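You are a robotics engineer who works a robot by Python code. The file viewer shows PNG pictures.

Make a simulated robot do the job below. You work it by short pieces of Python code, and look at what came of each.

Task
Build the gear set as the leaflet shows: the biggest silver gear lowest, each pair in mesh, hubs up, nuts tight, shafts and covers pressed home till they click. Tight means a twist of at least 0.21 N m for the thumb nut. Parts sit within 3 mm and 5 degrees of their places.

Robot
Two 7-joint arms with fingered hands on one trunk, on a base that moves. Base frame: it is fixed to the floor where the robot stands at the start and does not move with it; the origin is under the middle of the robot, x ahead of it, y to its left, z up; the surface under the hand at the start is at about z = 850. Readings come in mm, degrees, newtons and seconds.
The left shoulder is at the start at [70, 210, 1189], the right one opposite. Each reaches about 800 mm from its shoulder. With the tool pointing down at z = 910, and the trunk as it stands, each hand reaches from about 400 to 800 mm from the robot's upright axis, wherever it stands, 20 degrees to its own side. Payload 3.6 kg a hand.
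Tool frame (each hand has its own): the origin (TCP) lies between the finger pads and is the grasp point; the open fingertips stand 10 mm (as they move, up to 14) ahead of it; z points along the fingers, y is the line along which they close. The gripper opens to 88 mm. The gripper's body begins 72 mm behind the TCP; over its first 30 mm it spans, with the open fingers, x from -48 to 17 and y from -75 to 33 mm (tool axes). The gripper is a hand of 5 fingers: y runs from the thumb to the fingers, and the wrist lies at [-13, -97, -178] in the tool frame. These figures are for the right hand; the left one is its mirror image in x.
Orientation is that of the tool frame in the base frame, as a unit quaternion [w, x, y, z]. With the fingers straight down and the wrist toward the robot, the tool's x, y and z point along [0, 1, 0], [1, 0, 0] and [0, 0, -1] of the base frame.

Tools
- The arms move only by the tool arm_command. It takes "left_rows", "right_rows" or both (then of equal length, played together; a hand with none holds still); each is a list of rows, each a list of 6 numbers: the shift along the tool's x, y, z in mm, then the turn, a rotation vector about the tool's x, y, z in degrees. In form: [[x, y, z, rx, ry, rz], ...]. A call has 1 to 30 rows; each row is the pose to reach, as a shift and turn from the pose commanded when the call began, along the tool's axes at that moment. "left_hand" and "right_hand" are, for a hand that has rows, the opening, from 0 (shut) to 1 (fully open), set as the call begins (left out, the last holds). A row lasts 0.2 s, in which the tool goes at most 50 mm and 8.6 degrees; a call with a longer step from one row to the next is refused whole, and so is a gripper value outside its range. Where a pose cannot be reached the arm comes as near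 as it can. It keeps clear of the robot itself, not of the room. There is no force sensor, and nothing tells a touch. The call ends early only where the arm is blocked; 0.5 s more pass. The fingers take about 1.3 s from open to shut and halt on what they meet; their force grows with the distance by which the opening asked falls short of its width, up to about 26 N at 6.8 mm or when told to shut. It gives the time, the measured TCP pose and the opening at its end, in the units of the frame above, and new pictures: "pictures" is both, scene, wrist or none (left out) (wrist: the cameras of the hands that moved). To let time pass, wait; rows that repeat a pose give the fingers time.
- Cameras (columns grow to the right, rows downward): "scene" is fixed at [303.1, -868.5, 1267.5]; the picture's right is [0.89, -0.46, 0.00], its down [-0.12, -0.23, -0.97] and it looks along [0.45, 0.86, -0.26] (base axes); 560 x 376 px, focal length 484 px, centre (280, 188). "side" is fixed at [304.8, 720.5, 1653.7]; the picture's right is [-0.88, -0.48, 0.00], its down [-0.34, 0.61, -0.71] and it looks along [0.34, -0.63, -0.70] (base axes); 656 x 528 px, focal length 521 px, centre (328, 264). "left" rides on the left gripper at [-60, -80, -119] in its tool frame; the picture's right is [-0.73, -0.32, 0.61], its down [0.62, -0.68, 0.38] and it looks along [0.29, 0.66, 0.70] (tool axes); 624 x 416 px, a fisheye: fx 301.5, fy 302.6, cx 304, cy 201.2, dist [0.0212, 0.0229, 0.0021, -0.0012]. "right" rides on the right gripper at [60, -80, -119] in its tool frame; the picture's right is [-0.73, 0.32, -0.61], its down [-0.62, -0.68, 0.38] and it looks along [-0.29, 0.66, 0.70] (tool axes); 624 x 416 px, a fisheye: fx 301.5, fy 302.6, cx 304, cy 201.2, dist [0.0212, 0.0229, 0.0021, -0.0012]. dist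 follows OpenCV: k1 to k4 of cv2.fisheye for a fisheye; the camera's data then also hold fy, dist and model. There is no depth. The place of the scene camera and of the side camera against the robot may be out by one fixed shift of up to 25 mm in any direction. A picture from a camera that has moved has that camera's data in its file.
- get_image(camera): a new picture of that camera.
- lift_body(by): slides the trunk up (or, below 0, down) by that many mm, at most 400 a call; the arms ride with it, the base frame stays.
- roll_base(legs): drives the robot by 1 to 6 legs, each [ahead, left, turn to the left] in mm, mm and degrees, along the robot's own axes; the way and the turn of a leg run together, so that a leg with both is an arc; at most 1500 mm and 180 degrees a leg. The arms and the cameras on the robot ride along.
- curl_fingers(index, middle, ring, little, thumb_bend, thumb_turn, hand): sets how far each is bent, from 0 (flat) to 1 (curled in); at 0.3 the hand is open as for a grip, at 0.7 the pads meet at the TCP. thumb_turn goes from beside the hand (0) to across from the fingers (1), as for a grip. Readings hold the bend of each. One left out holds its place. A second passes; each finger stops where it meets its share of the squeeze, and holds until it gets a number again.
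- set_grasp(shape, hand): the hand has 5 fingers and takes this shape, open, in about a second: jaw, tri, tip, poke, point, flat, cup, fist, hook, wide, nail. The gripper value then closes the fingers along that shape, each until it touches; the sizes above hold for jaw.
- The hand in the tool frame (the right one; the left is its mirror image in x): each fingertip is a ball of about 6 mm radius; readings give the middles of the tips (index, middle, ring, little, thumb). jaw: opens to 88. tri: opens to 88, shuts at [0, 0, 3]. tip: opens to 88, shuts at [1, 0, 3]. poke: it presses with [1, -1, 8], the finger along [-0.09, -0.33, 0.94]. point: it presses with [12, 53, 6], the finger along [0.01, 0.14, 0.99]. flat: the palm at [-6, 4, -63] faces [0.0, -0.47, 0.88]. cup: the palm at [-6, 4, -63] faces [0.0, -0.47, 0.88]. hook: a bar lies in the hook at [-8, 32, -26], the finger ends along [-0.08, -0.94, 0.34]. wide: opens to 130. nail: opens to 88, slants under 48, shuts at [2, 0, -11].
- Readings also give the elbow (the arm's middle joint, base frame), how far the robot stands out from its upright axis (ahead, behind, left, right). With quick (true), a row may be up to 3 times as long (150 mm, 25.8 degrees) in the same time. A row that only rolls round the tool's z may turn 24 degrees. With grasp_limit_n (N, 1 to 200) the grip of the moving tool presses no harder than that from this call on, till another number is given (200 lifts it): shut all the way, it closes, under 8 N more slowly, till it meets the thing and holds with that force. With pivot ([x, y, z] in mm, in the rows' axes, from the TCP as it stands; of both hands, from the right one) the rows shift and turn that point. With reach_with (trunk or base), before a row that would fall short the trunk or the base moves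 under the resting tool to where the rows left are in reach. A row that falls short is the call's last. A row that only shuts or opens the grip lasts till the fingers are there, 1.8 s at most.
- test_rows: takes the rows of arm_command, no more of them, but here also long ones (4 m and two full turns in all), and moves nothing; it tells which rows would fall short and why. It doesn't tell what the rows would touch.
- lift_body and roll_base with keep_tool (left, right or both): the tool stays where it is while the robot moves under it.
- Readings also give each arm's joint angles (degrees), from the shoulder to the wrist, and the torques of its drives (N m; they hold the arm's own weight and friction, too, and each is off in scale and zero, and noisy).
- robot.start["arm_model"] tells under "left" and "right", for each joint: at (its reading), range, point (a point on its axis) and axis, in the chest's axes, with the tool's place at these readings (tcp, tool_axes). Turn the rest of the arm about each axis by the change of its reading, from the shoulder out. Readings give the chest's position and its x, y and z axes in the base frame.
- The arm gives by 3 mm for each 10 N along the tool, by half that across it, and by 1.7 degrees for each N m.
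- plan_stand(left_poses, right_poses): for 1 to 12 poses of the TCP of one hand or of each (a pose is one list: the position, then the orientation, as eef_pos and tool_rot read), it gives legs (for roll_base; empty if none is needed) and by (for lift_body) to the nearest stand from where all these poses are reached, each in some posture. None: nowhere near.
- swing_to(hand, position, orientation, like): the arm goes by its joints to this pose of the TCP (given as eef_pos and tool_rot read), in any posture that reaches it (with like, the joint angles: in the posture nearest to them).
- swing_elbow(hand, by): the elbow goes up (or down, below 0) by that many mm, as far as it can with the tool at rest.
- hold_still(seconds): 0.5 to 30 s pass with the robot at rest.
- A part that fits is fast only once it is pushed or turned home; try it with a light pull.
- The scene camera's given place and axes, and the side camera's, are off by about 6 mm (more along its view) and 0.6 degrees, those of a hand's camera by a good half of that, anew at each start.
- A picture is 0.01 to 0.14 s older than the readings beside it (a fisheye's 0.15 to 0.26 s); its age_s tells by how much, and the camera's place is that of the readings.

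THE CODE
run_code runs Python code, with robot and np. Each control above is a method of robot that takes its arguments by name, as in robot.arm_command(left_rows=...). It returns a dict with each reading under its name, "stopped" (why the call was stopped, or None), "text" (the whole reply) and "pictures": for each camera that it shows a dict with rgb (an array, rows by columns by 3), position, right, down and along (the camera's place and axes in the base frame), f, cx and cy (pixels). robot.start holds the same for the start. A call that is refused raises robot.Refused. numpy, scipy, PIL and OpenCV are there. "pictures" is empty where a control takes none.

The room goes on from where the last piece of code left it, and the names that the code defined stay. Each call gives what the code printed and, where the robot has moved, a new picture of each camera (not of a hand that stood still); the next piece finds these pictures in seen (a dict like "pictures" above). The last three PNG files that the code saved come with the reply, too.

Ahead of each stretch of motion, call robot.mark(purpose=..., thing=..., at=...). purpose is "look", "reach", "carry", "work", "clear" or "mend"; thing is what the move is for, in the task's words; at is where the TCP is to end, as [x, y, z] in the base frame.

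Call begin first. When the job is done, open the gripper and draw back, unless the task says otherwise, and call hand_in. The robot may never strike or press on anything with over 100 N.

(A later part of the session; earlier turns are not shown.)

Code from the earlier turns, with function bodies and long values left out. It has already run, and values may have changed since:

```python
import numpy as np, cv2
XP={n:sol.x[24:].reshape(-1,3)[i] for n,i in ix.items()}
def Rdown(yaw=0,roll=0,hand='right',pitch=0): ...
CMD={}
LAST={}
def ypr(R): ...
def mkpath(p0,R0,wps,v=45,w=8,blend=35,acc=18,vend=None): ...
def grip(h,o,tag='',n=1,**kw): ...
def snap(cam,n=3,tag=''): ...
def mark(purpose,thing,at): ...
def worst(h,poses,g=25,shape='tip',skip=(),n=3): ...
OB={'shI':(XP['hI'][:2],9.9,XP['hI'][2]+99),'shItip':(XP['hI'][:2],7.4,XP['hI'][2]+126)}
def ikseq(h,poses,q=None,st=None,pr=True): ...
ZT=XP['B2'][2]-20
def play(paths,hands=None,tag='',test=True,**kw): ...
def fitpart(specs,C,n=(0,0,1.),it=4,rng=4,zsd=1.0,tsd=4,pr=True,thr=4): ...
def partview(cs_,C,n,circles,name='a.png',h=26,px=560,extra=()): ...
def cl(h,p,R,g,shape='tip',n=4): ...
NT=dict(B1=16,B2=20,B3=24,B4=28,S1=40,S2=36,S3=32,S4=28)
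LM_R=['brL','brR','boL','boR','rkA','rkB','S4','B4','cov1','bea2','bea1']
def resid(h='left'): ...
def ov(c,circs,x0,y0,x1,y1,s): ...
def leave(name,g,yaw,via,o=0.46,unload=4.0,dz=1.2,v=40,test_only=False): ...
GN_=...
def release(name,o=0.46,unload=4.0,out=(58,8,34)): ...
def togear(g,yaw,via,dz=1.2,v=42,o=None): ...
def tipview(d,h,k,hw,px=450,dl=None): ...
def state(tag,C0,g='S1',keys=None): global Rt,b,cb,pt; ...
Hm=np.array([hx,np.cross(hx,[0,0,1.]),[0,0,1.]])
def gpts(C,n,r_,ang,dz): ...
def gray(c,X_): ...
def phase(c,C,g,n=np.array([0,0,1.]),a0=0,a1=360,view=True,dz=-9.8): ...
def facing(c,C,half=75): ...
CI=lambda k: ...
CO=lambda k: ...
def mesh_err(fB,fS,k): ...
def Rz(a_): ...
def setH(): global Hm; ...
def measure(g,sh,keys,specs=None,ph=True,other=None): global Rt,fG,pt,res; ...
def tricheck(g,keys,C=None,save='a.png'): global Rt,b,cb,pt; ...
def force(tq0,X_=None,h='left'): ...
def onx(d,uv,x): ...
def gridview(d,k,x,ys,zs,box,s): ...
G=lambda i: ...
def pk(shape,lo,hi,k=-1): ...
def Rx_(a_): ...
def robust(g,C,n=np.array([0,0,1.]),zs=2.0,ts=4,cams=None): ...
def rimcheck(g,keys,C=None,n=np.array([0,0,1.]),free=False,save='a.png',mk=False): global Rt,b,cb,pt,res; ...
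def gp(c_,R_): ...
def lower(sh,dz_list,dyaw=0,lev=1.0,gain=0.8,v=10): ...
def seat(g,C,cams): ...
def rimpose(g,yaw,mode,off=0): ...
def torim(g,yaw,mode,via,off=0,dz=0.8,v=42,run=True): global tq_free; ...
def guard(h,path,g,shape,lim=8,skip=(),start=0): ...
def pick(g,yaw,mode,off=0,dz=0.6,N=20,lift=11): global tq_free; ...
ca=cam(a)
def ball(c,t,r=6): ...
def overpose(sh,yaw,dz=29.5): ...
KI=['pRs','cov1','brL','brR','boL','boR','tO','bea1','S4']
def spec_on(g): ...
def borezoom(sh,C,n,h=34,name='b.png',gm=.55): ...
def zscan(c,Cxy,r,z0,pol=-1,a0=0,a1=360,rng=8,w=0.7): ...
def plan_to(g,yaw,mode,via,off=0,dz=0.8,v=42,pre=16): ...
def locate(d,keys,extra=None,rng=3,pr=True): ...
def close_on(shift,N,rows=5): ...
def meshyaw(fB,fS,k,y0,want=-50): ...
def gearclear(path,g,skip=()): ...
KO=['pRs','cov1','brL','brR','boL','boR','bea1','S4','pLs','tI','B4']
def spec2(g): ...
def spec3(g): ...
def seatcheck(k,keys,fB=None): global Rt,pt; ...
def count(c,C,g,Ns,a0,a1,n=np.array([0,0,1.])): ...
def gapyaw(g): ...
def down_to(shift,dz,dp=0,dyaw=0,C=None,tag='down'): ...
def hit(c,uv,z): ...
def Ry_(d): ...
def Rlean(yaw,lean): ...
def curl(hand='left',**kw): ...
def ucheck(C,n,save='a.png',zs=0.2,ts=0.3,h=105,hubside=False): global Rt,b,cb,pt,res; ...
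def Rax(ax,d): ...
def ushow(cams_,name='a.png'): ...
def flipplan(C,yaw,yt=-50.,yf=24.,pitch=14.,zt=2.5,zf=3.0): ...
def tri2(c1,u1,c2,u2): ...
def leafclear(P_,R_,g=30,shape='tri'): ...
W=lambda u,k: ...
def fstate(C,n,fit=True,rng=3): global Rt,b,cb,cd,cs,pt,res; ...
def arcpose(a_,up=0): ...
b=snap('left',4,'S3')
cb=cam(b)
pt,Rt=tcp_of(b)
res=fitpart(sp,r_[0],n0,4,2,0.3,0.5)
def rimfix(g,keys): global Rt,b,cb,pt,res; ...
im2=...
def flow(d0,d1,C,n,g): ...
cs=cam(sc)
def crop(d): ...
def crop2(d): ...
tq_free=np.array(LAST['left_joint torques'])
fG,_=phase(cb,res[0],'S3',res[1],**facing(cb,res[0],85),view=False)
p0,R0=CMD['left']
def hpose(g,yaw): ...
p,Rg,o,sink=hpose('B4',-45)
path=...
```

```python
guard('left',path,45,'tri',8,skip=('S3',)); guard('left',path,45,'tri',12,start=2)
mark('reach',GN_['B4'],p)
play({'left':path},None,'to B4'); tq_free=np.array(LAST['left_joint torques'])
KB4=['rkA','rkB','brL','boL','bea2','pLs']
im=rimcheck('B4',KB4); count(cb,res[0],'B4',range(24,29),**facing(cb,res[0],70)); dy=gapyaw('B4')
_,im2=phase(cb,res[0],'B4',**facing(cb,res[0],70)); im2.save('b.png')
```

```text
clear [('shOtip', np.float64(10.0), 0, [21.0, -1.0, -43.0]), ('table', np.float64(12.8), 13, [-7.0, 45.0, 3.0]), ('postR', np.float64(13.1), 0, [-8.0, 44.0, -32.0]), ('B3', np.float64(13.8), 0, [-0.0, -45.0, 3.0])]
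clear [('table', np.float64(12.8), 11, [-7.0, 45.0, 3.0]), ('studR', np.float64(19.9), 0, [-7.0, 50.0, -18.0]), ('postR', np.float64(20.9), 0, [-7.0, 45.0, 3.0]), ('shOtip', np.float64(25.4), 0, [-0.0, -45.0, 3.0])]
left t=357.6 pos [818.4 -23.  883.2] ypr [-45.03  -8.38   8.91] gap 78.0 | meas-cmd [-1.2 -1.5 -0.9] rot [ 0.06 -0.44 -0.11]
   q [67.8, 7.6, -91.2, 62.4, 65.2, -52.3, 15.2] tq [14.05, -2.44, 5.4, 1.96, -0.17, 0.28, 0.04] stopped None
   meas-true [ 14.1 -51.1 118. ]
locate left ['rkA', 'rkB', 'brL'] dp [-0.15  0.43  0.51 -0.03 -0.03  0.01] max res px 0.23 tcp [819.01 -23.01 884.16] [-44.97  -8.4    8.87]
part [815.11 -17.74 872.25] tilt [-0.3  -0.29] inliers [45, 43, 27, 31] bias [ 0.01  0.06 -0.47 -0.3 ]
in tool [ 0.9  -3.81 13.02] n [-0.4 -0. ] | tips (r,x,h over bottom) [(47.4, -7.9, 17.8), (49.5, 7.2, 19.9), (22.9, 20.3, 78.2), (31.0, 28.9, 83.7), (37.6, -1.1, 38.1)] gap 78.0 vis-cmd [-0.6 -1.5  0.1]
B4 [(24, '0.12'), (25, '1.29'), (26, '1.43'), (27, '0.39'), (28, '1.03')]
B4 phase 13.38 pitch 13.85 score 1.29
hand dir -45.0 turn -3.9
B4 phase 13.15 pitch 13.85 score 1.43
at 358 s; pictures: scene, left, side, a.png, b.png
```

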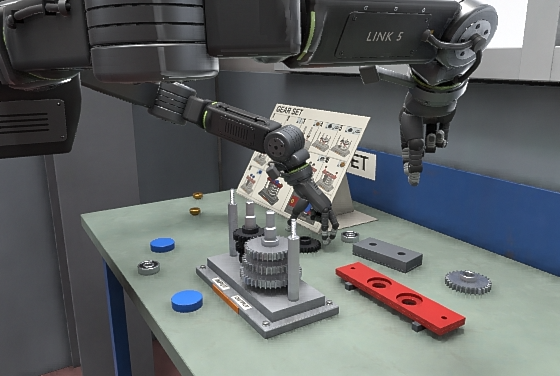

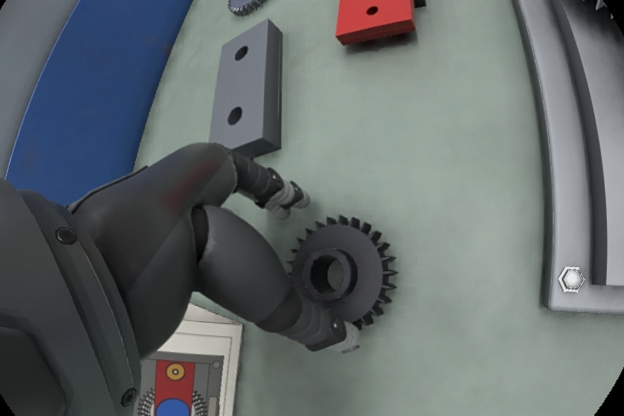

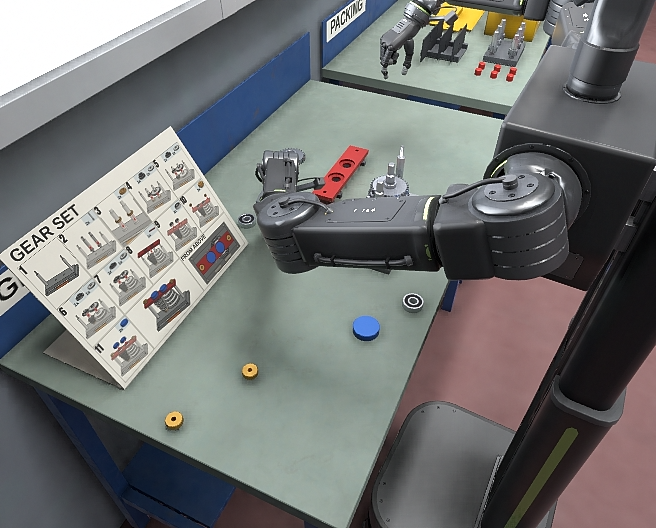

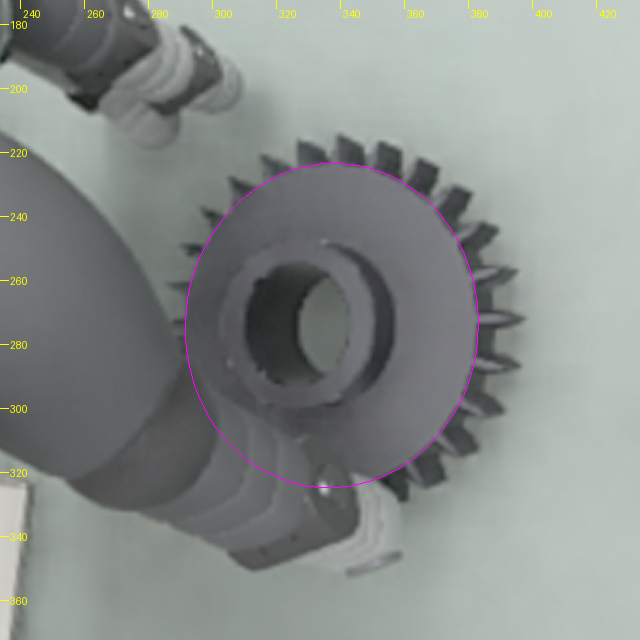

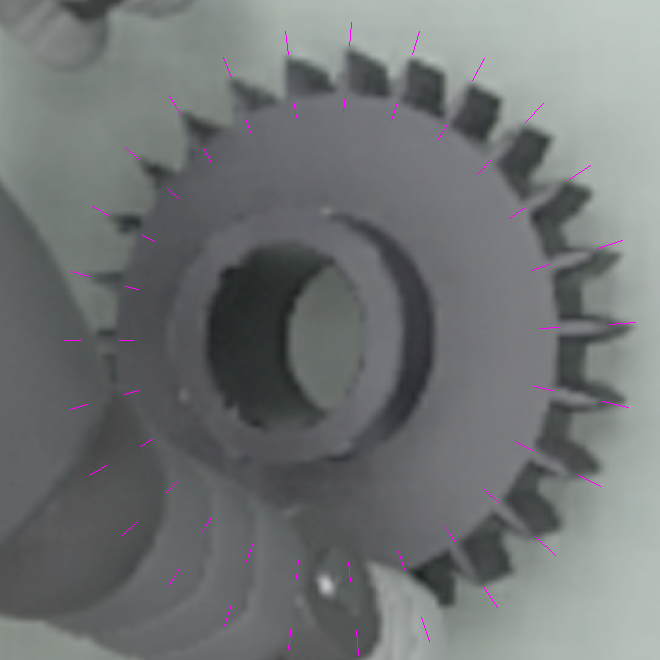

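```python
XP['B4']=np.r_[res[0][:2],872.4]
def down_to(shift,dz,dp=0,dyaw=0,C=None,o=None,tag='down'):
    p0,R0=CMD['left']; s=shift[0]*Hm[0]+shift[1]*Hm[1]; R1=Rz(dyaw)@R0@Rx_(dp); P1=p0+s
    if C is not None:
        c_=np.r_[C[:2],0]+np.r_[(p0-pt)[:2],0]; P1=c_+Rz(dyaw)@(P1-c_)
    path=mkpath(p0,R0,[(P1+[0,0,-dz*0.45],R1),(P1+[0,0,-dz],R1)],v=10,acc=5,blend=3)
    play({'left':path},None if o is None else {'left':o},tag)
    print('resid',resid().round(1),'force',force(tq_free))
down_to((0.2,0.5),16.0,0,dy,res[0],o)
rimfix('B4',KB4); gapyaw('B4'); print(LAST['left_fingertips'])
```

```text
left t=358.9 pos [819.2 -22.6 867.5] ypr [-48.72  -8.     9.58] gap 59.0 | meas-cmd [-0.5 -0.6 -0.6] rot [ 0.18 -0.23  0.14]
   q [66.2, 6.3, -90.9, 58.5, 67.5, -50.5, 7.9] tq [14.03, -2.53, 5.14, 2.17, -0.11, 0.25, 0.05] stopped None
   meas-true [ 15.5 -51.  118.3]
resid [-0.5 -0.6 -0.6] force [ 0.4  0.  -0.1]
locate left ['rkA', 'rkB'] dp [ 0.47 -0.06  1.17 -0.06 -0.05  0.03] max res px 0.1 tcp [819.67 -22.86 868.78] [-48.69  -7.93   9.51]
part [815.3  -17.36 872.27] tilt [-0.1 -0. ] inliers [42, 32, 26, 29] bias [ 0.38  0.6  -0.77 -0.14]
on bench: in tool [ 0.31 -7.68 -2.01] tips (r,x,h) [(42.7, -6.5, 5.8), (42.5, 7.2, 6.3), (29.5, -1.0, 22.7)] tcp z 868.8 867.5
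B4 phase 13.38 pitch 13.85 score 1.49
hand dir -48.9 turn -0.0
[[-6.4, 36.6, 2.7], [7.3, 36.2, 2.4], [21.5, -5.7, -46.2], [30.2, -6.5, -51.6], [-0.6, -37.1, 1.7]]
at 359 s; pictures: scene, left, side
```

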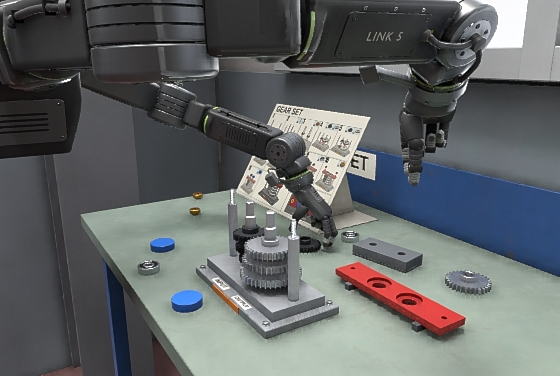

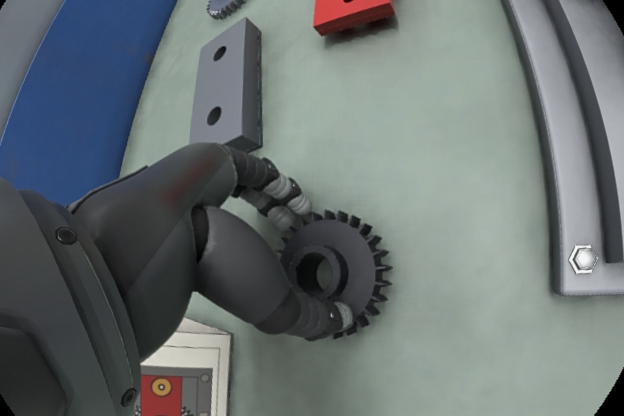

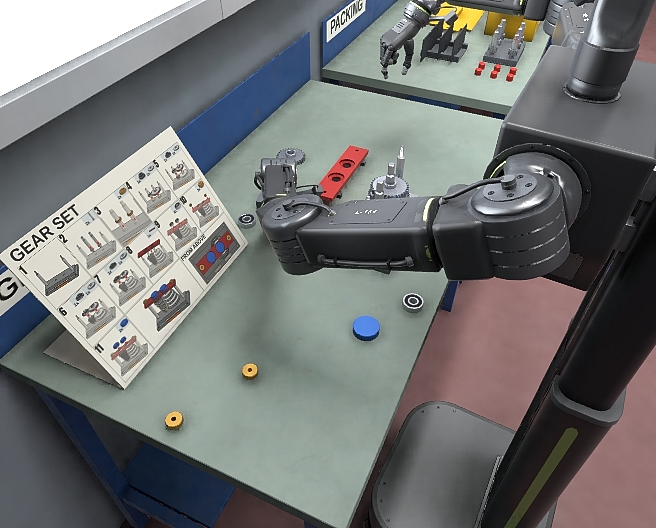

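```python
import inspect
d_pre=snap('left',3,'B4pre')
p0,R0=CMD['left']
play({'left':[(p0+[0,0,-d],R0) for d in (1,2,3,3,3,3,3)]},{'left':0.0},'close',grasp_limit_n=24)
print(LAST['left_finger_gap'],LAST['left_fingertips'],'force',force(tq_free), 'resid',resid())
rimfix('B4',KB4)
im=rimcheck('B4',KB4,free=True)
```

```text
left t=360.5 pos [820.  -21.8 866.2] ypr [-48.75  -7.7    9.45] gap 38.0 | meas-cmd [0.3 0.2 1.1] rot [ 0.04 -0.53  0.08]
   q [65.9, 6.1, -90.9, 58.0, 67.3, -49.9, 7.6] tq [13.01, -1.83, 4.5, 1.85, -0.07, 0.16, 0.0] stopped None
   meas-true [ 16.4 -50.3 120. ]
38.0 [[-8.7, 27.4, 3.7], [7.9, 29.2, 2.8], [21.7, -6.2, -52.1], [29.9, -6.9, -56.4], [0.5, -27.6, 2.5]] force [ 0.3 -0.1  2.1] resid [0.25043853 0.183642   1.08810327]
locate left ['rkA', 'rkB'] dp [-0.01 -0.38  0.33 -0.02 -0.02 -0.03] max res px 0.06 tcp [820.49 -22.93 866.67] [-48.76  -7.68   9.34]
part [815.55 -17.6  872.22] tilt [ 0.24 -0.71] inliers [43, 34, 27, 27] bias [ 0.01  0.35 -0.63 -0.04]
on bench: in tool [-0.26 -8.37 -4.06] tips (r,x,h) [(34.4, -8.3, 4.8), (36.2, 8.3, 5.5), (20.2, 0.7, 17.6)] tcp z 866.7 866.2
locate left ['rkA', 'rkB'] dp [-0.01 -0.37  0.33 -0.02 -0.02 -0.03] max res px 0.06 tcp [820.5  -22.93 866.67] [-48.76  -7.68   9.34]
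part [815.81 -17.55 871.73] tilt [ 1.13 -0.62] inliers [44, 31, 26, 31] bias [ 0.14  0.59 -0.07  0.02]
in tool [ 0.05 -8.04 -3.45] n [0.4 1.2] | tips (r,x,h over bottom) [(34.3, -8.6, 6.1), (36.0, 8.0, 6.9), (24.5, 21.4, 67.7), (32.0, 29.5, 72.2), (20.4, 0.4, 17.9)] gap 38.0 vis-cmd [ 0.7 -0.9  1.6]
at 361 s; pictures: scene, left, side, a.png
```

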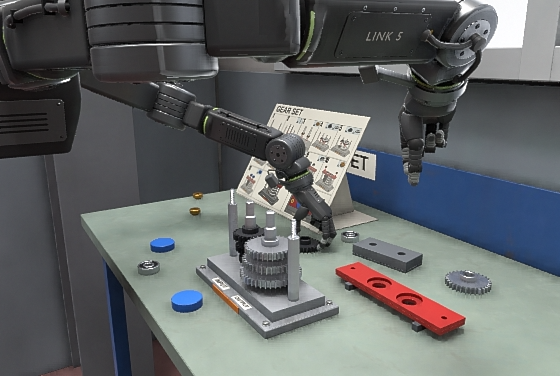

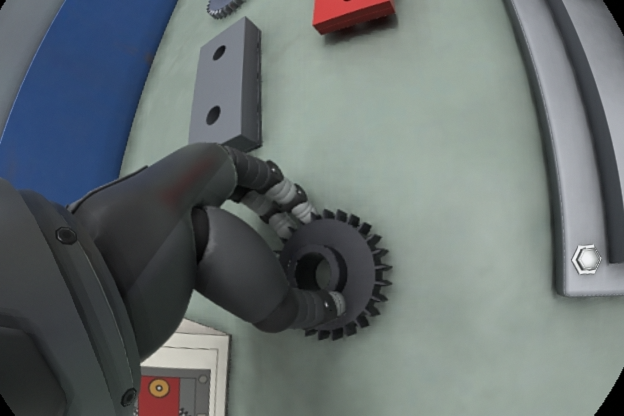

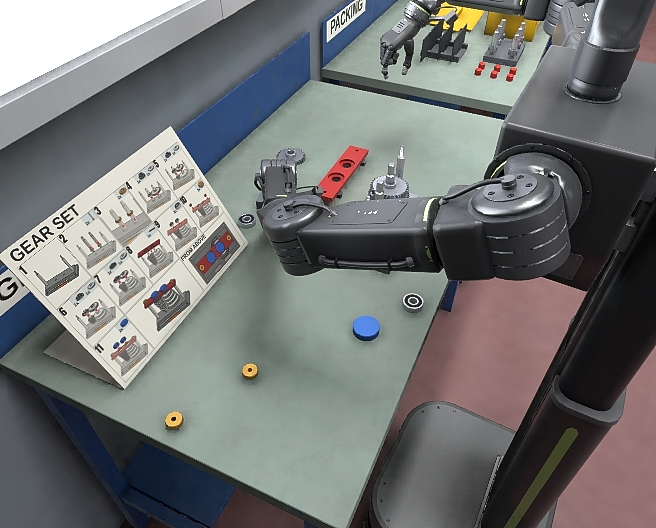

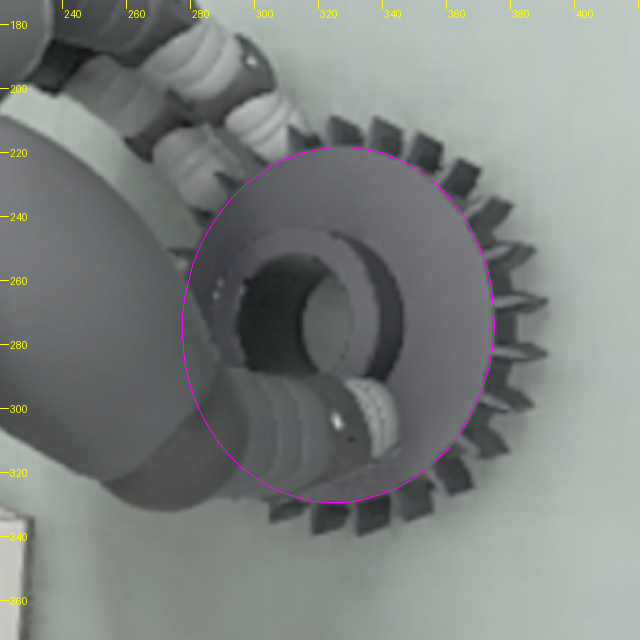

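```python
print(b['r']['left_finger_gap'],b['r']['left_fingertips'],b['r']['time'])
b0=b; res0=res
p0,R0=CMD['left']
tgt=XP['tI']+[0,0,32]
mark('carry','black gear 4 onto the INPUT shaft',tgt.tolist())
path=[(p0+[0,0,d],R0) for d in (1.5,4,8,13,17,18)]
play({'left':path},None,'lift')
im=rimcheck('B4',KB4,XP['B4']+[0,0,15],free=True)
print(LAST['left_fingertips'])
```

```text
38.0 [[-8.7, 27.4, 3.7], [7.9, 29.2, 2.8], [21.7, -6.2, -52.1], [29.9, -6.9, -56.4], [0.5, -27.6, 2.5]] 360.5
left t=362.2 pos [820.4 -22.8 884.3] ypr [-48.72  -7.96   9.48] gap 36.5 | meas-cmd [ 0.7 -0.8  1.2] rot [ 0.08 -0.27  0.14]
   q [68.4, 7.3, -91.9, 61.0, 68.7, -51.3, 9.4] tq [15.8, -2.07, 6.15, 2.49, -0.08, 0.33, 0.08] stopped None
   meas-true [ 16.1 -50.5 120.1]
locate left ['rkA', 'rkB', 'brL'] dp [ 0.33  0.64 -0.12  0.03 -0.04  0.04] max res px 0.15 tcp [820.62 -22.41 883.82] [-48.67  -7.9    9.5 ]
part [816.26 -18.18 889.01] tilt [ 1.37 -0.56] inliers [47, 26, 20, 35] bias [-0.02  0.69 -0.94  0.07]
in tool [-0.46 -7.03 -3.77] n [0.7 1.3] | tips (r,x,h over bottom) [(33.0, -8.1, 5.9), (34.3, 8.6, 7.3), (25.9, 21.8, 69.9), (33.3, 30.6, 74.6), (20.7, 0.1, 18.1)] gap 36.5 vis-cmd [ 0.9 -0.4  0.7]
[[-8.7, 27.4, 3.7], [8.0, 28.3, 2.4], [21.6, -3.9, -54.9], [30.4, -5.7, -59.1], [-0.3, -26.9, 2.1]]
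at 362 s; pictures: scene, left, side, a.png
```

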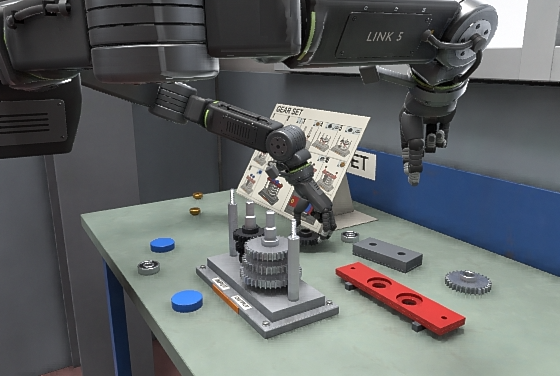

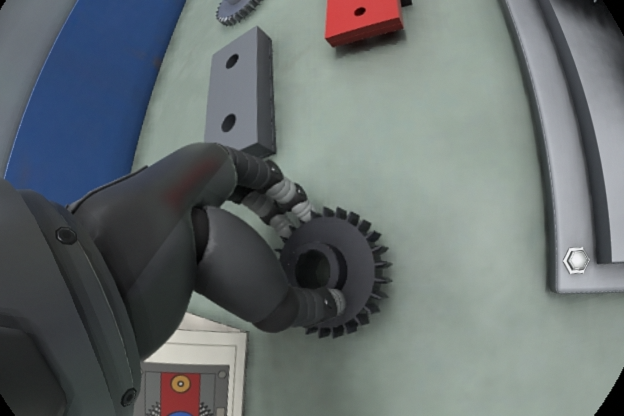

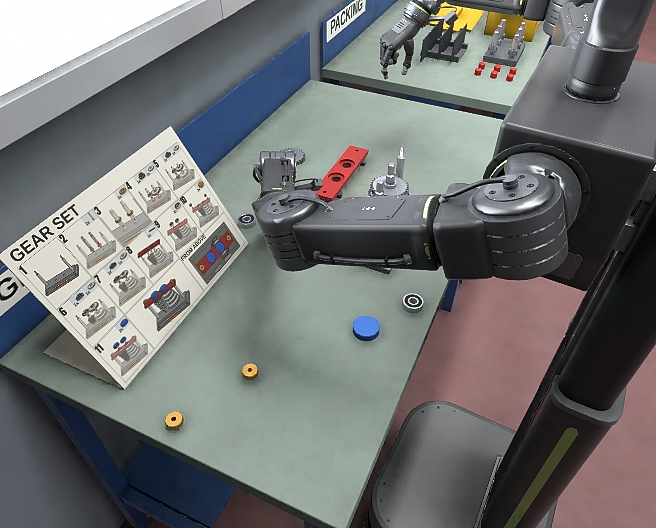

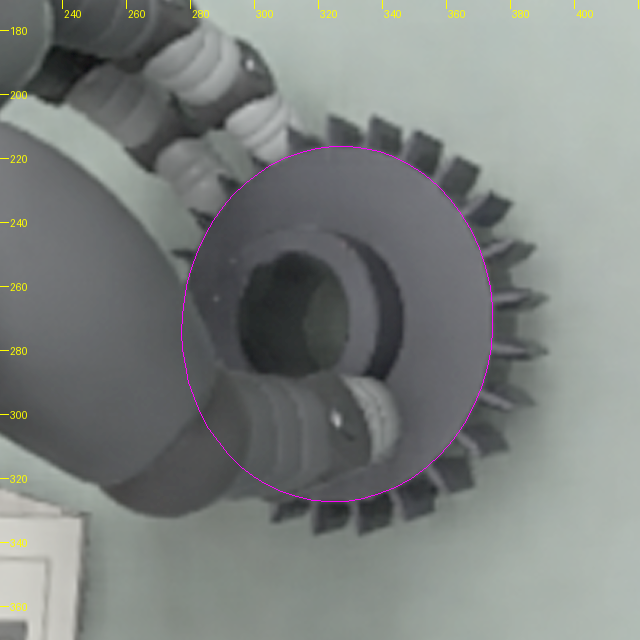

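```python
GT=Rt.T@(res[0]-pt); GN=Rt.T@res[1]; print(GT,GN)
XP['B4_0']=XP.pop('B4')
bl=b; resl=res
P1,R1=overpose('I',-49,32)
p0,R0=CMD['left']
off=p0-pt; print('cmd-vis',off)
wps=[(np.array([775,-55,905.]),R0),(np.array([735,-95,1000.]),R1),(np.array([720,-105,P1[2]+4]),R1),(P1,R1)]
path=mkpath(p0,R0,wps,v=28,acc=8,blend=30)
print(len(path),P1,ypr(R1))
print(gearclear(path,'B4',skip=()))
print(worst('left',path,36,'tri',n=4))
qs=ikseq('left',[path[i] for i in (0,len(path)//3,2*len(path)//3,-1)])
print([np.round(p[0]).tolist() for p in path])
```

```text
[-0.45612843 -7.03003054 -3.77107116] [ 0.01705925 -0.19208859 -0.98122931]
cmd-vis [-0.86865674  0.42965638 -0.70711019]
14 [ 642.60941932 -127.43407204 1038.52396735] [-49.          -6.48155366   8.99530002]
[('shItip', 10.6), ('shOtip', 29.7), ('studL', 29.8), ('shI', 37.6)]
[('table', np.float64(16.4), 0, [-7.0, 36.0, 3.0]), ('shOtip', np.float64(30.0), 13, [-7.0, 36.0, 3.0]), ('shItip', np.float64(31.3), 12, [-0.0, -36.0, 3.0]), ('studL', np.float64(39.1), 11, [-0.0, -36.0, 3.0])]
    [814. -26. 886.] [ 68.   7. -92.  62.  69. -52.  10.] err 0.0 margin 29.0 elbow [ 611.  244. 1159.] wrist [ 787.   24. 1080.]
    [762. -68. 937.] [ 72.   8. -92.  78.  62. -60.  27.] err 0.0 margin 21.0 elbow [ 617.  248. 1178.] wrist [ 733.  -17. 1131.]
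    [ 709. -108. 1040.] [ 81.   5. -88.  92.  64. -72.  39.] err 0.0 margin 9.0 elbow [ 629.  233. 1228.] wrist [ 676.  -56. 1234.]
    [ 643. -127. 1039.] [ 80.   2. -89. 102.  60. -77.  52.] err 0.0 margin 4.0 elbow [ 628.  217. 1224.] wrist [ 610.  -75. 1232.]
[[814.0, -26.0, 886.0], [803.0, -34.0, 891.0], [787.0, -46.0, 900.0], [772.0, -58.0, 916.0], [762.0, -68.0, 937.0], [752.0, -78.0, 959.0], [743.0, -87.0, 981.0], [734.0, -95.0, 1004.0], [725.0, -102.0, 1027.0], [709.0, -108.0, 1040.0], [685.0, -115.0, 1041.0], [664.0, -121.0, 1040.0], [650.0, -125.0, 1039.0], [643.0, -127.0, 1039.0]]
at 362 s; pictures: none, as the robot has not moved
```

```python
guard('left',path,36,'tri',lim=8)
play({'left':path},None,'carry B4')
LM_R=[k for k in LM_R if k!='B4']; KO=[k for k in KO if k!='B4']
measure('B4','I',KI)
```

```text
clear [('table', np.float64(16.4), 0, [-7.0, 36.0, 3.0]), ('shOtip', np.float64(30.0), 13, [-7.0, 36.0, 3.0]), ('shItip', np.float64(31.3), 12, [-0.0, -36.0, 3.0]), ('studL', np.float64(39.1), 11, [-0.0, -36.0, 3.0])]
left t=365.6 pos [ 643.3 -128.6 1036.5] ypr [-48.83  -6.3    9.01] gap 36.5 | meas-cmd [ 0.7 -1.2 -2. ] rot [ 0.03 -0.21  0.14]
   q [88.9, 1.4, -96.7, 101.9, 64.9, -69.0, 56.8] tq [13.19, -1.32, 7.49, 0.84, -0.34, 0.19, 0.08] stopped None
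   meas-true [ 10.6 -45.6 114.4]
locate right ['brL', 'brR', 'boL', 'boR', 'rkA', 'rkB', 'S4', 'cov1', 'bea2', 'bea1'] dp [ 0.39 -0.41  1.03  0.02  0.03 -0.02] max res px 0.42 tcp [ 737.65 -408.57 1110.66] [54.97 -0.06  0.13]
locate left ['pRs', 'cov1', 'brR', 'boL', 'boR', 'tO', 'S4'] dp [ 1.58  1.06  0.78 -0.03 -0.12  0.02] max res px 0.27 tcp [ 644.35 -128.21 1037.64] [-48.84  -6.14   8.99]
part [ 639.64 -124.1  1043.39] tilt [-0.41 -0.25] inliers [21, 23, 28, 35] bias [ 0.06  0.56 -0.77  0.06]
top [ 1.48 -0.98 31.83] bottom [ 1.62 -0.9  11.83] tilt [-0.41 -0.25] in tool [-0.73 -7.16 -4.5 ] gap 36.5 resid [ 0.7 -1.2 -2. ]
B4 phase 0.92 pitch 13.85 score 1.83
at 366 s; pictures: scene, left, side, a.png, b.png
```

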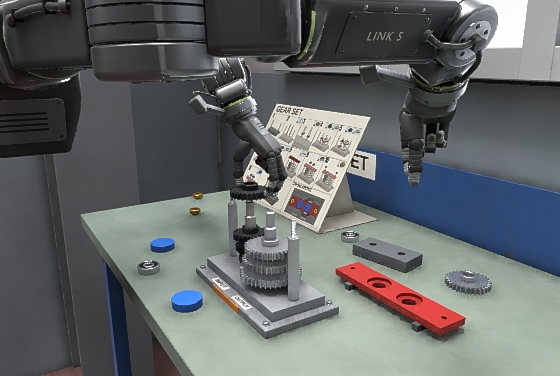

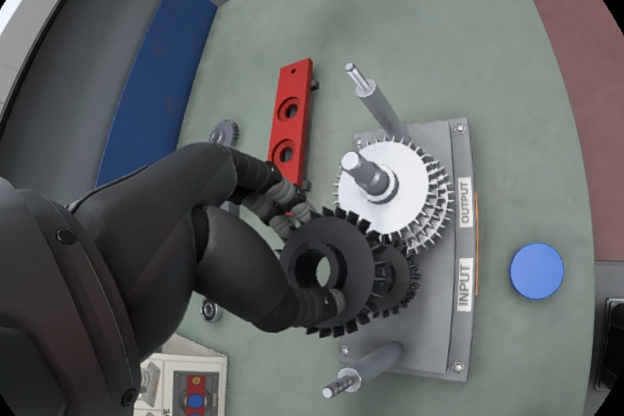

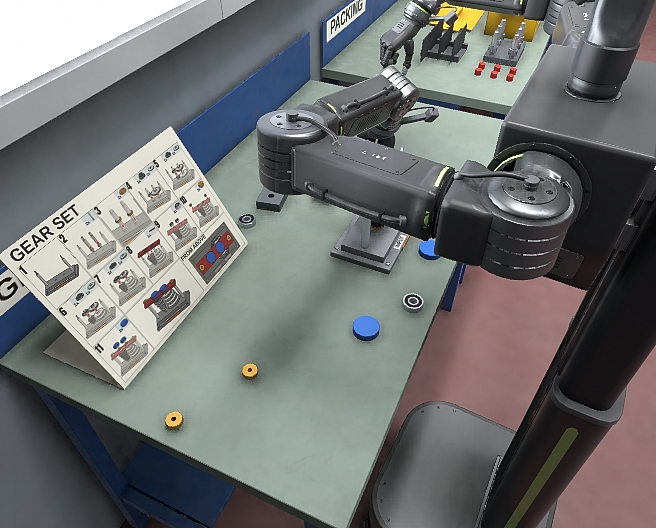

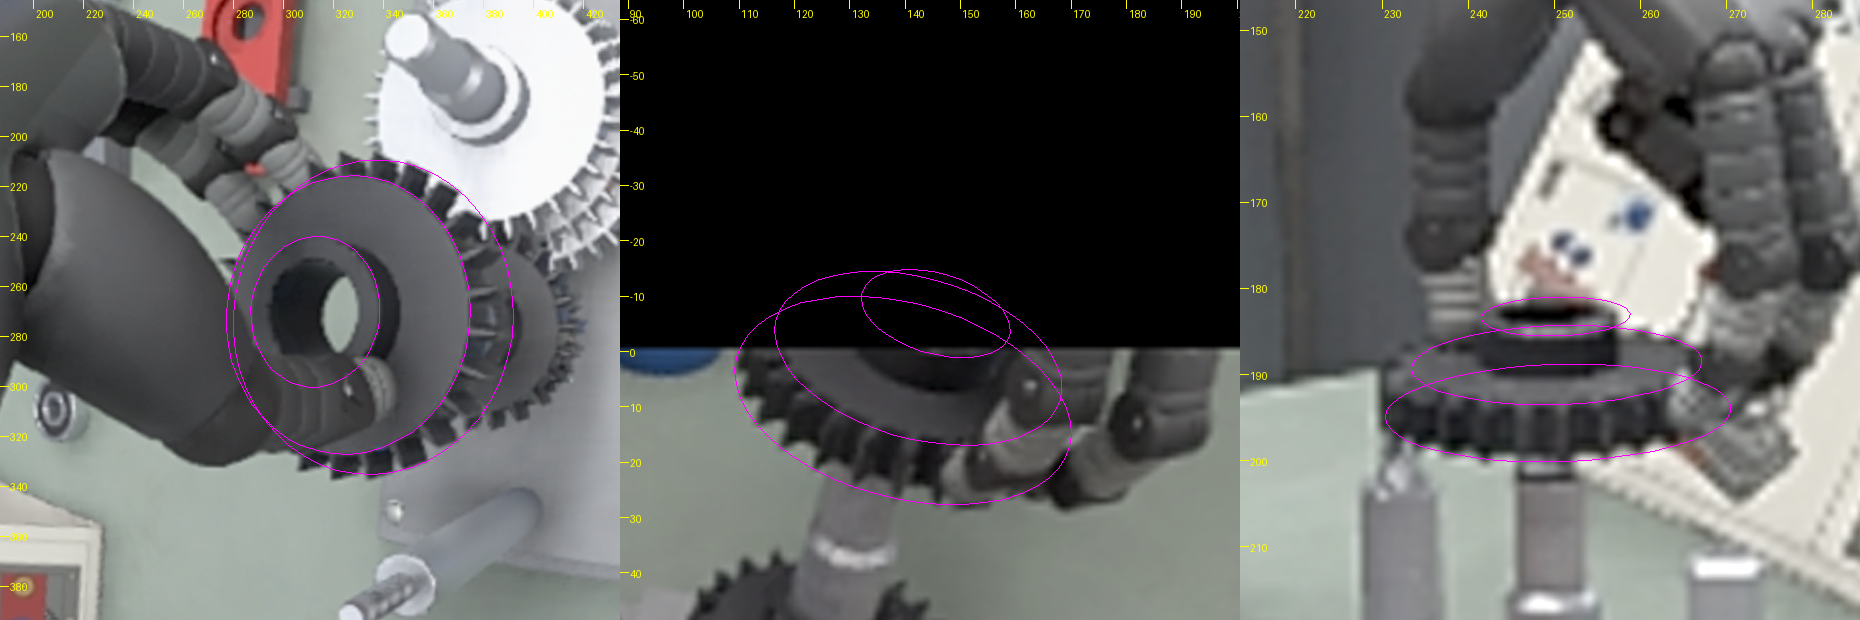

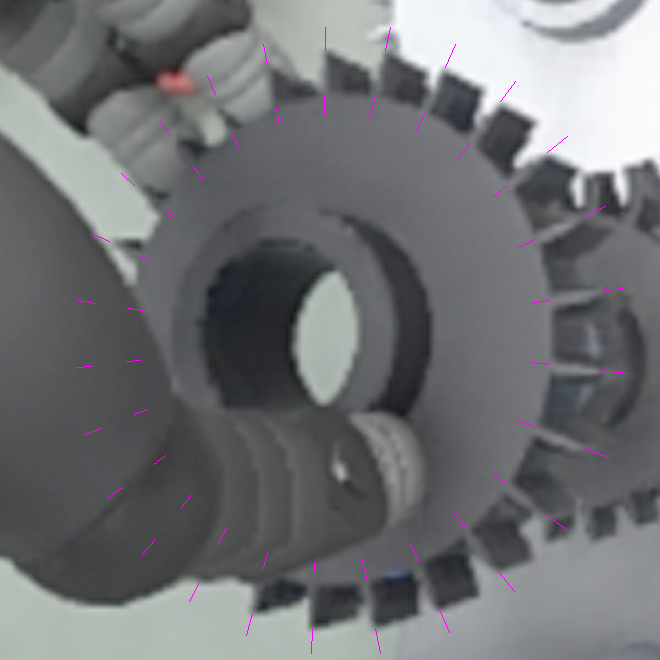

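```python
GT=Rt.T@(res[0]-pt); GN=Rt.T@res[1]
lower('I',[-0.5])
measure('B4','I',KI,specs=spec_on('B4'),ph=False)
borezoom('I',res[0],res[1])
```

```text
left t=367.2 pos [ 641.1 -127.4 1005.9] ypr [-48.84  -6.37   8.87] gap 36.6 | meas-cmd [-0.3 -0.7 -0.3] rot [ 0.12 -0.19  0.15]
   q [85.5, 1.3, -99.5, 101.3, 60.8, -67.1, 57.8] tq [12.39, -0.93, 7.55, 1.13, -0.41, 0.18, 0.04] stopped None
   meas-true [ 11.  -46.7 116. ]
locate right ['brL', 'brR', 'boL', 'boR', 'rkA', 'rkB', 'S4', 'cov1', 'bea2', 'bea1'] dp [ 0.34 -0.31  0.74  0.02  0.06  0.01] max res px 0.34 tcp [ 737.75 -408.52 1110.48] [54.99 -0.08  0.13]
locate left ['pRs', 'cov1', 'brR', 'boL', 'boR', 'tO', 'S4'] dp [-0.34  0.93 -0.07  0.02 -0.03  0.03] max res px 0.26 tcp [ 641.01 -127.1  1005.99] [-48.87  -6.29   9.  ]
part [ 636.23 -122.96 1012.19] tilt [-0.3  -0.57] inliers [28, 21, 42] bias [ 0.1   0.67 -0.01]
top [-1.93  0.15  0.63] bottom [ -1.82   0.35 -19.37] tilt [-0.3  -0.57] in tool [-0.78 -7.32 -4.92] gap 36.6 resid [-0.3 -0.7 -0.3]
at 367 s; pictures: scene, left, side, a.png, b.png
```

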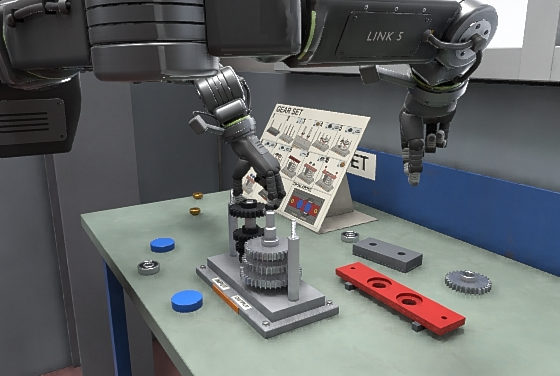

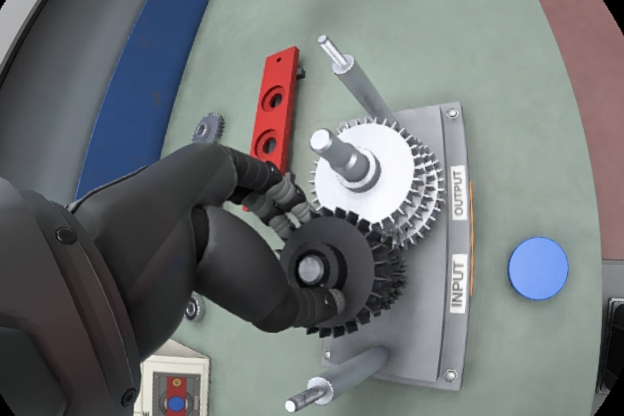

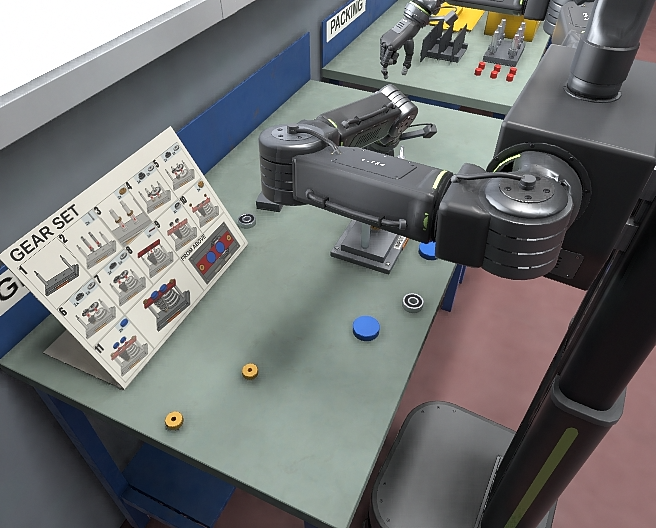

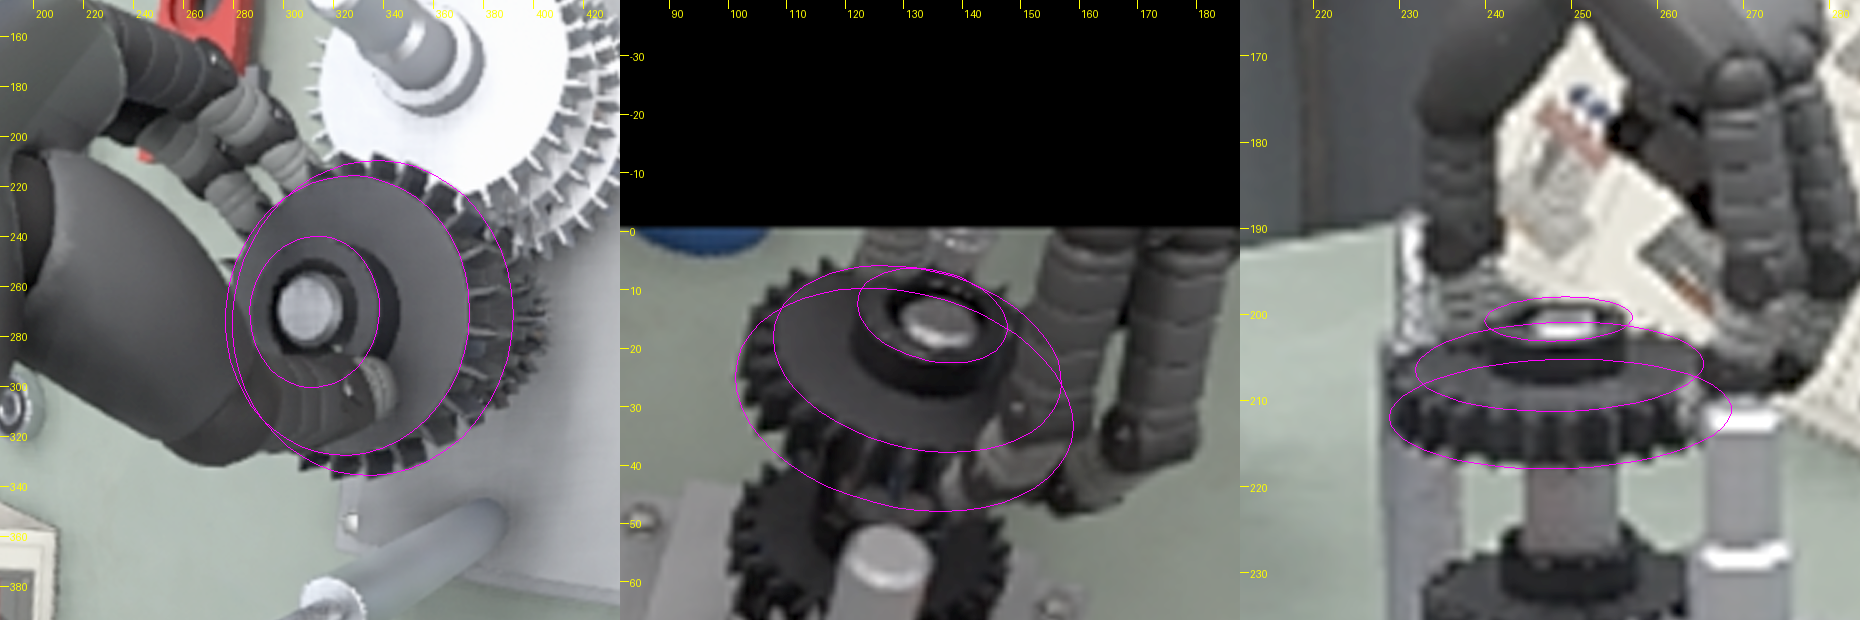

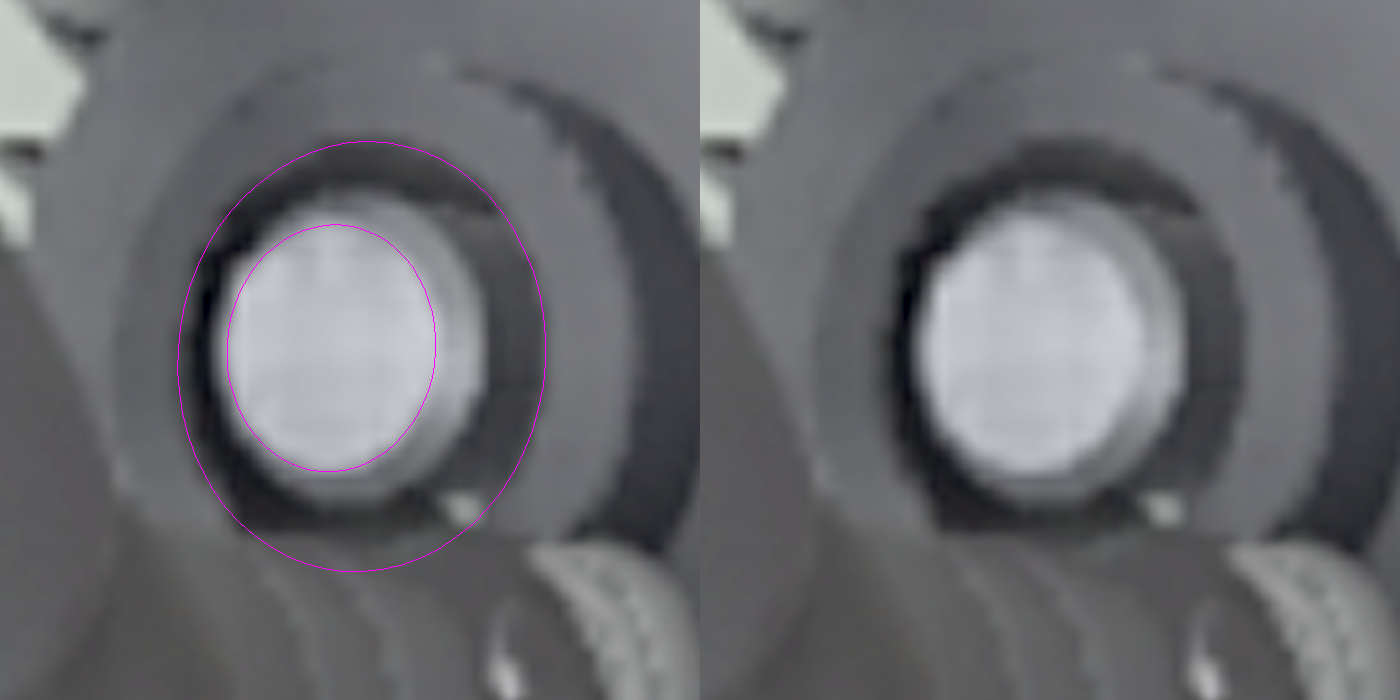

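```python
r2=fitpart([(cb,10.35,0,1,'log',1),(cb,14.6,0,-1,'log',0),(cb,NT['B4']*1.25-3.125,-9.8,-1,'log',0),(ca,NT['B4']*1.25-3.125,-9.8,-1,'log',0),(ca,14.6,0,-1,'log',1)],res[0]-[0,0,1],res[1],4,2,2.0,3)
print(r2[0]-XP['tI'])
partview([cb,ca,cs],r2[0],r2[1],[(15,0),(29.4,-10),(35,-22)],'a.png',h=55,px=620)
```

```text
part [ 636.24 -122.96 1012.17] tilt [ 0.08 -0.44] inliers [29, 19, 42, 32, 35] bias [ 0.15  0.62 -0.   -0.22  0.29]
[-1.91998915  0.15030797  0.59862581]
at 367 s; pictures: a.png
```

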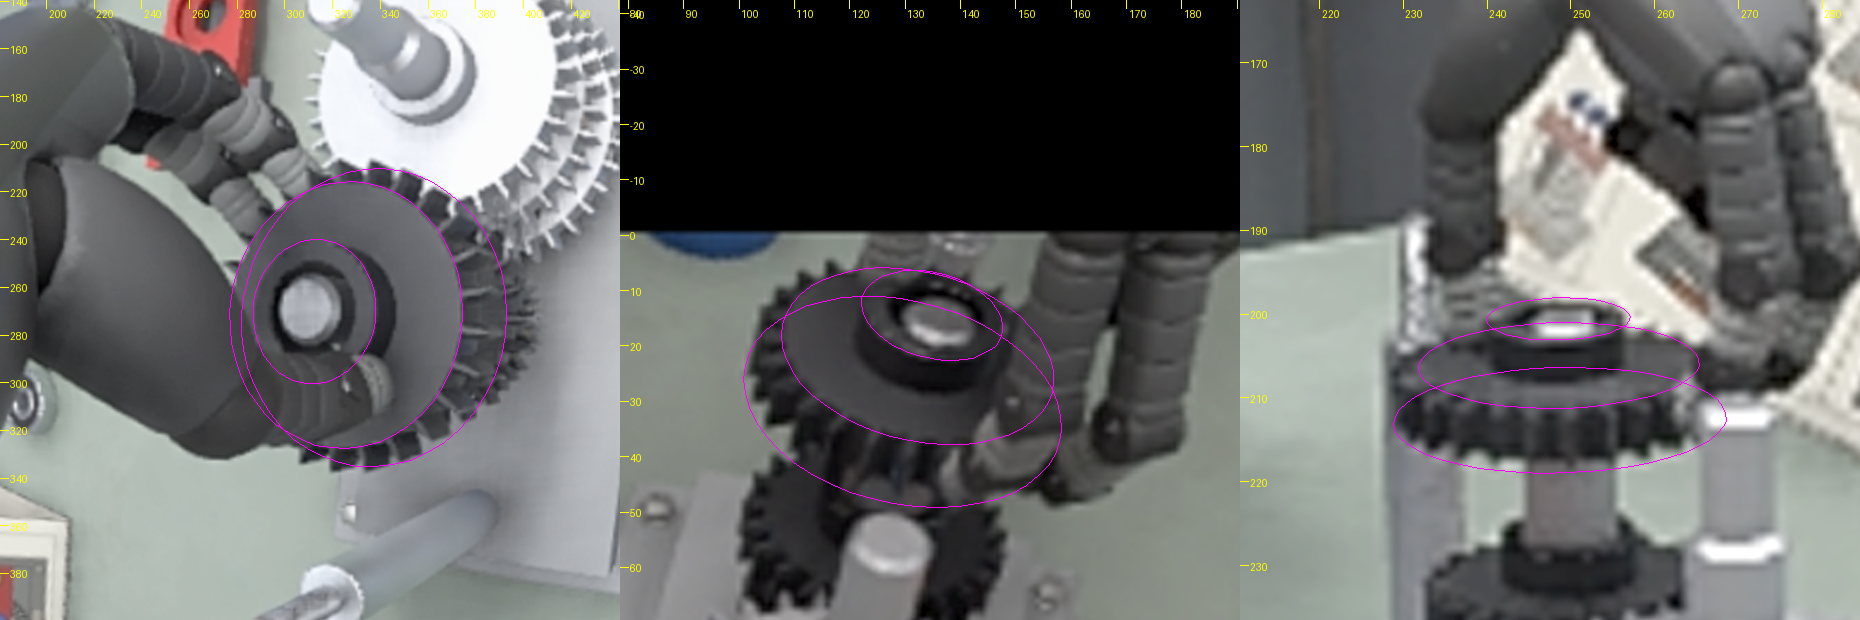

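```python
res=r2; GT=Rt.T@(res[0]-pt); GN=Rt.T@res[1]
tq0=np.array(LAST['left_joint torques'])
lower('I',[-0.8,-6,-24.2],gain=0.8,v=8)
print('force',force(tq0),'resid',resid())
measure('B4','I',KI,specs=spec3('B4'),ph=False)
```

```text
left t=368.7 pos [ 642.2 -127.5  982.4] ypr [-49.02  -6.16   8.34] gap 36.6 | meas-cmd [-0.7 -0.7  0.9] rot [-0.24 -0.05  0.02]
   q [82.8, 1.5, -101.3, 100.2, 57.4, -65.0, 58.2] tq [12.03, -0.73, 6.56, 1.25, -0.46, -0.17, 0.01] stopped None
   meas-true [ 11.7 -47.7 117.3]
force [-0.4 -1.1  1.6] resid [-0.71447995 -0.67071196  0.94581508]
locate right ['brL', 'brR', 'boL', 'boR', 'rkA', 'rkB', 'S4', 'cov1', 'bea2', 'bea1'] dp [ 0.1  -0.37  0.58  0.03  0.09  0.  ] max res px 0.36 tcp [ 737.86 -409.02 1110.28] [55.   -0.11  0.18]
locate left ['pRs', 'cov1', 'brR', 'boL', 'boR', 'tO', 'S4'] dp [ 0.11  1.37  1.4   0.01 -0.04  0.05] max res px 0.2 tcp [ 642.66 -126.97  983.21] [-48.94  -6.1    8.35]
part [ 637.68 -122.8   989.94] tilt [0.08 0.51] inliers [27, 39, 29] bias [ 0.56 -0.22 -0.48]
top [ -0.48   0.31 -21.63] bottom [ -0.51   0.13 -41.62] tilt [0.08 0.51] in tool [-0.93 -7.52 -5.49] gap 36.6 resid [-0.7 -0.7  0.9]
at 369 s; pictures: scene, left, side, a.png
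```

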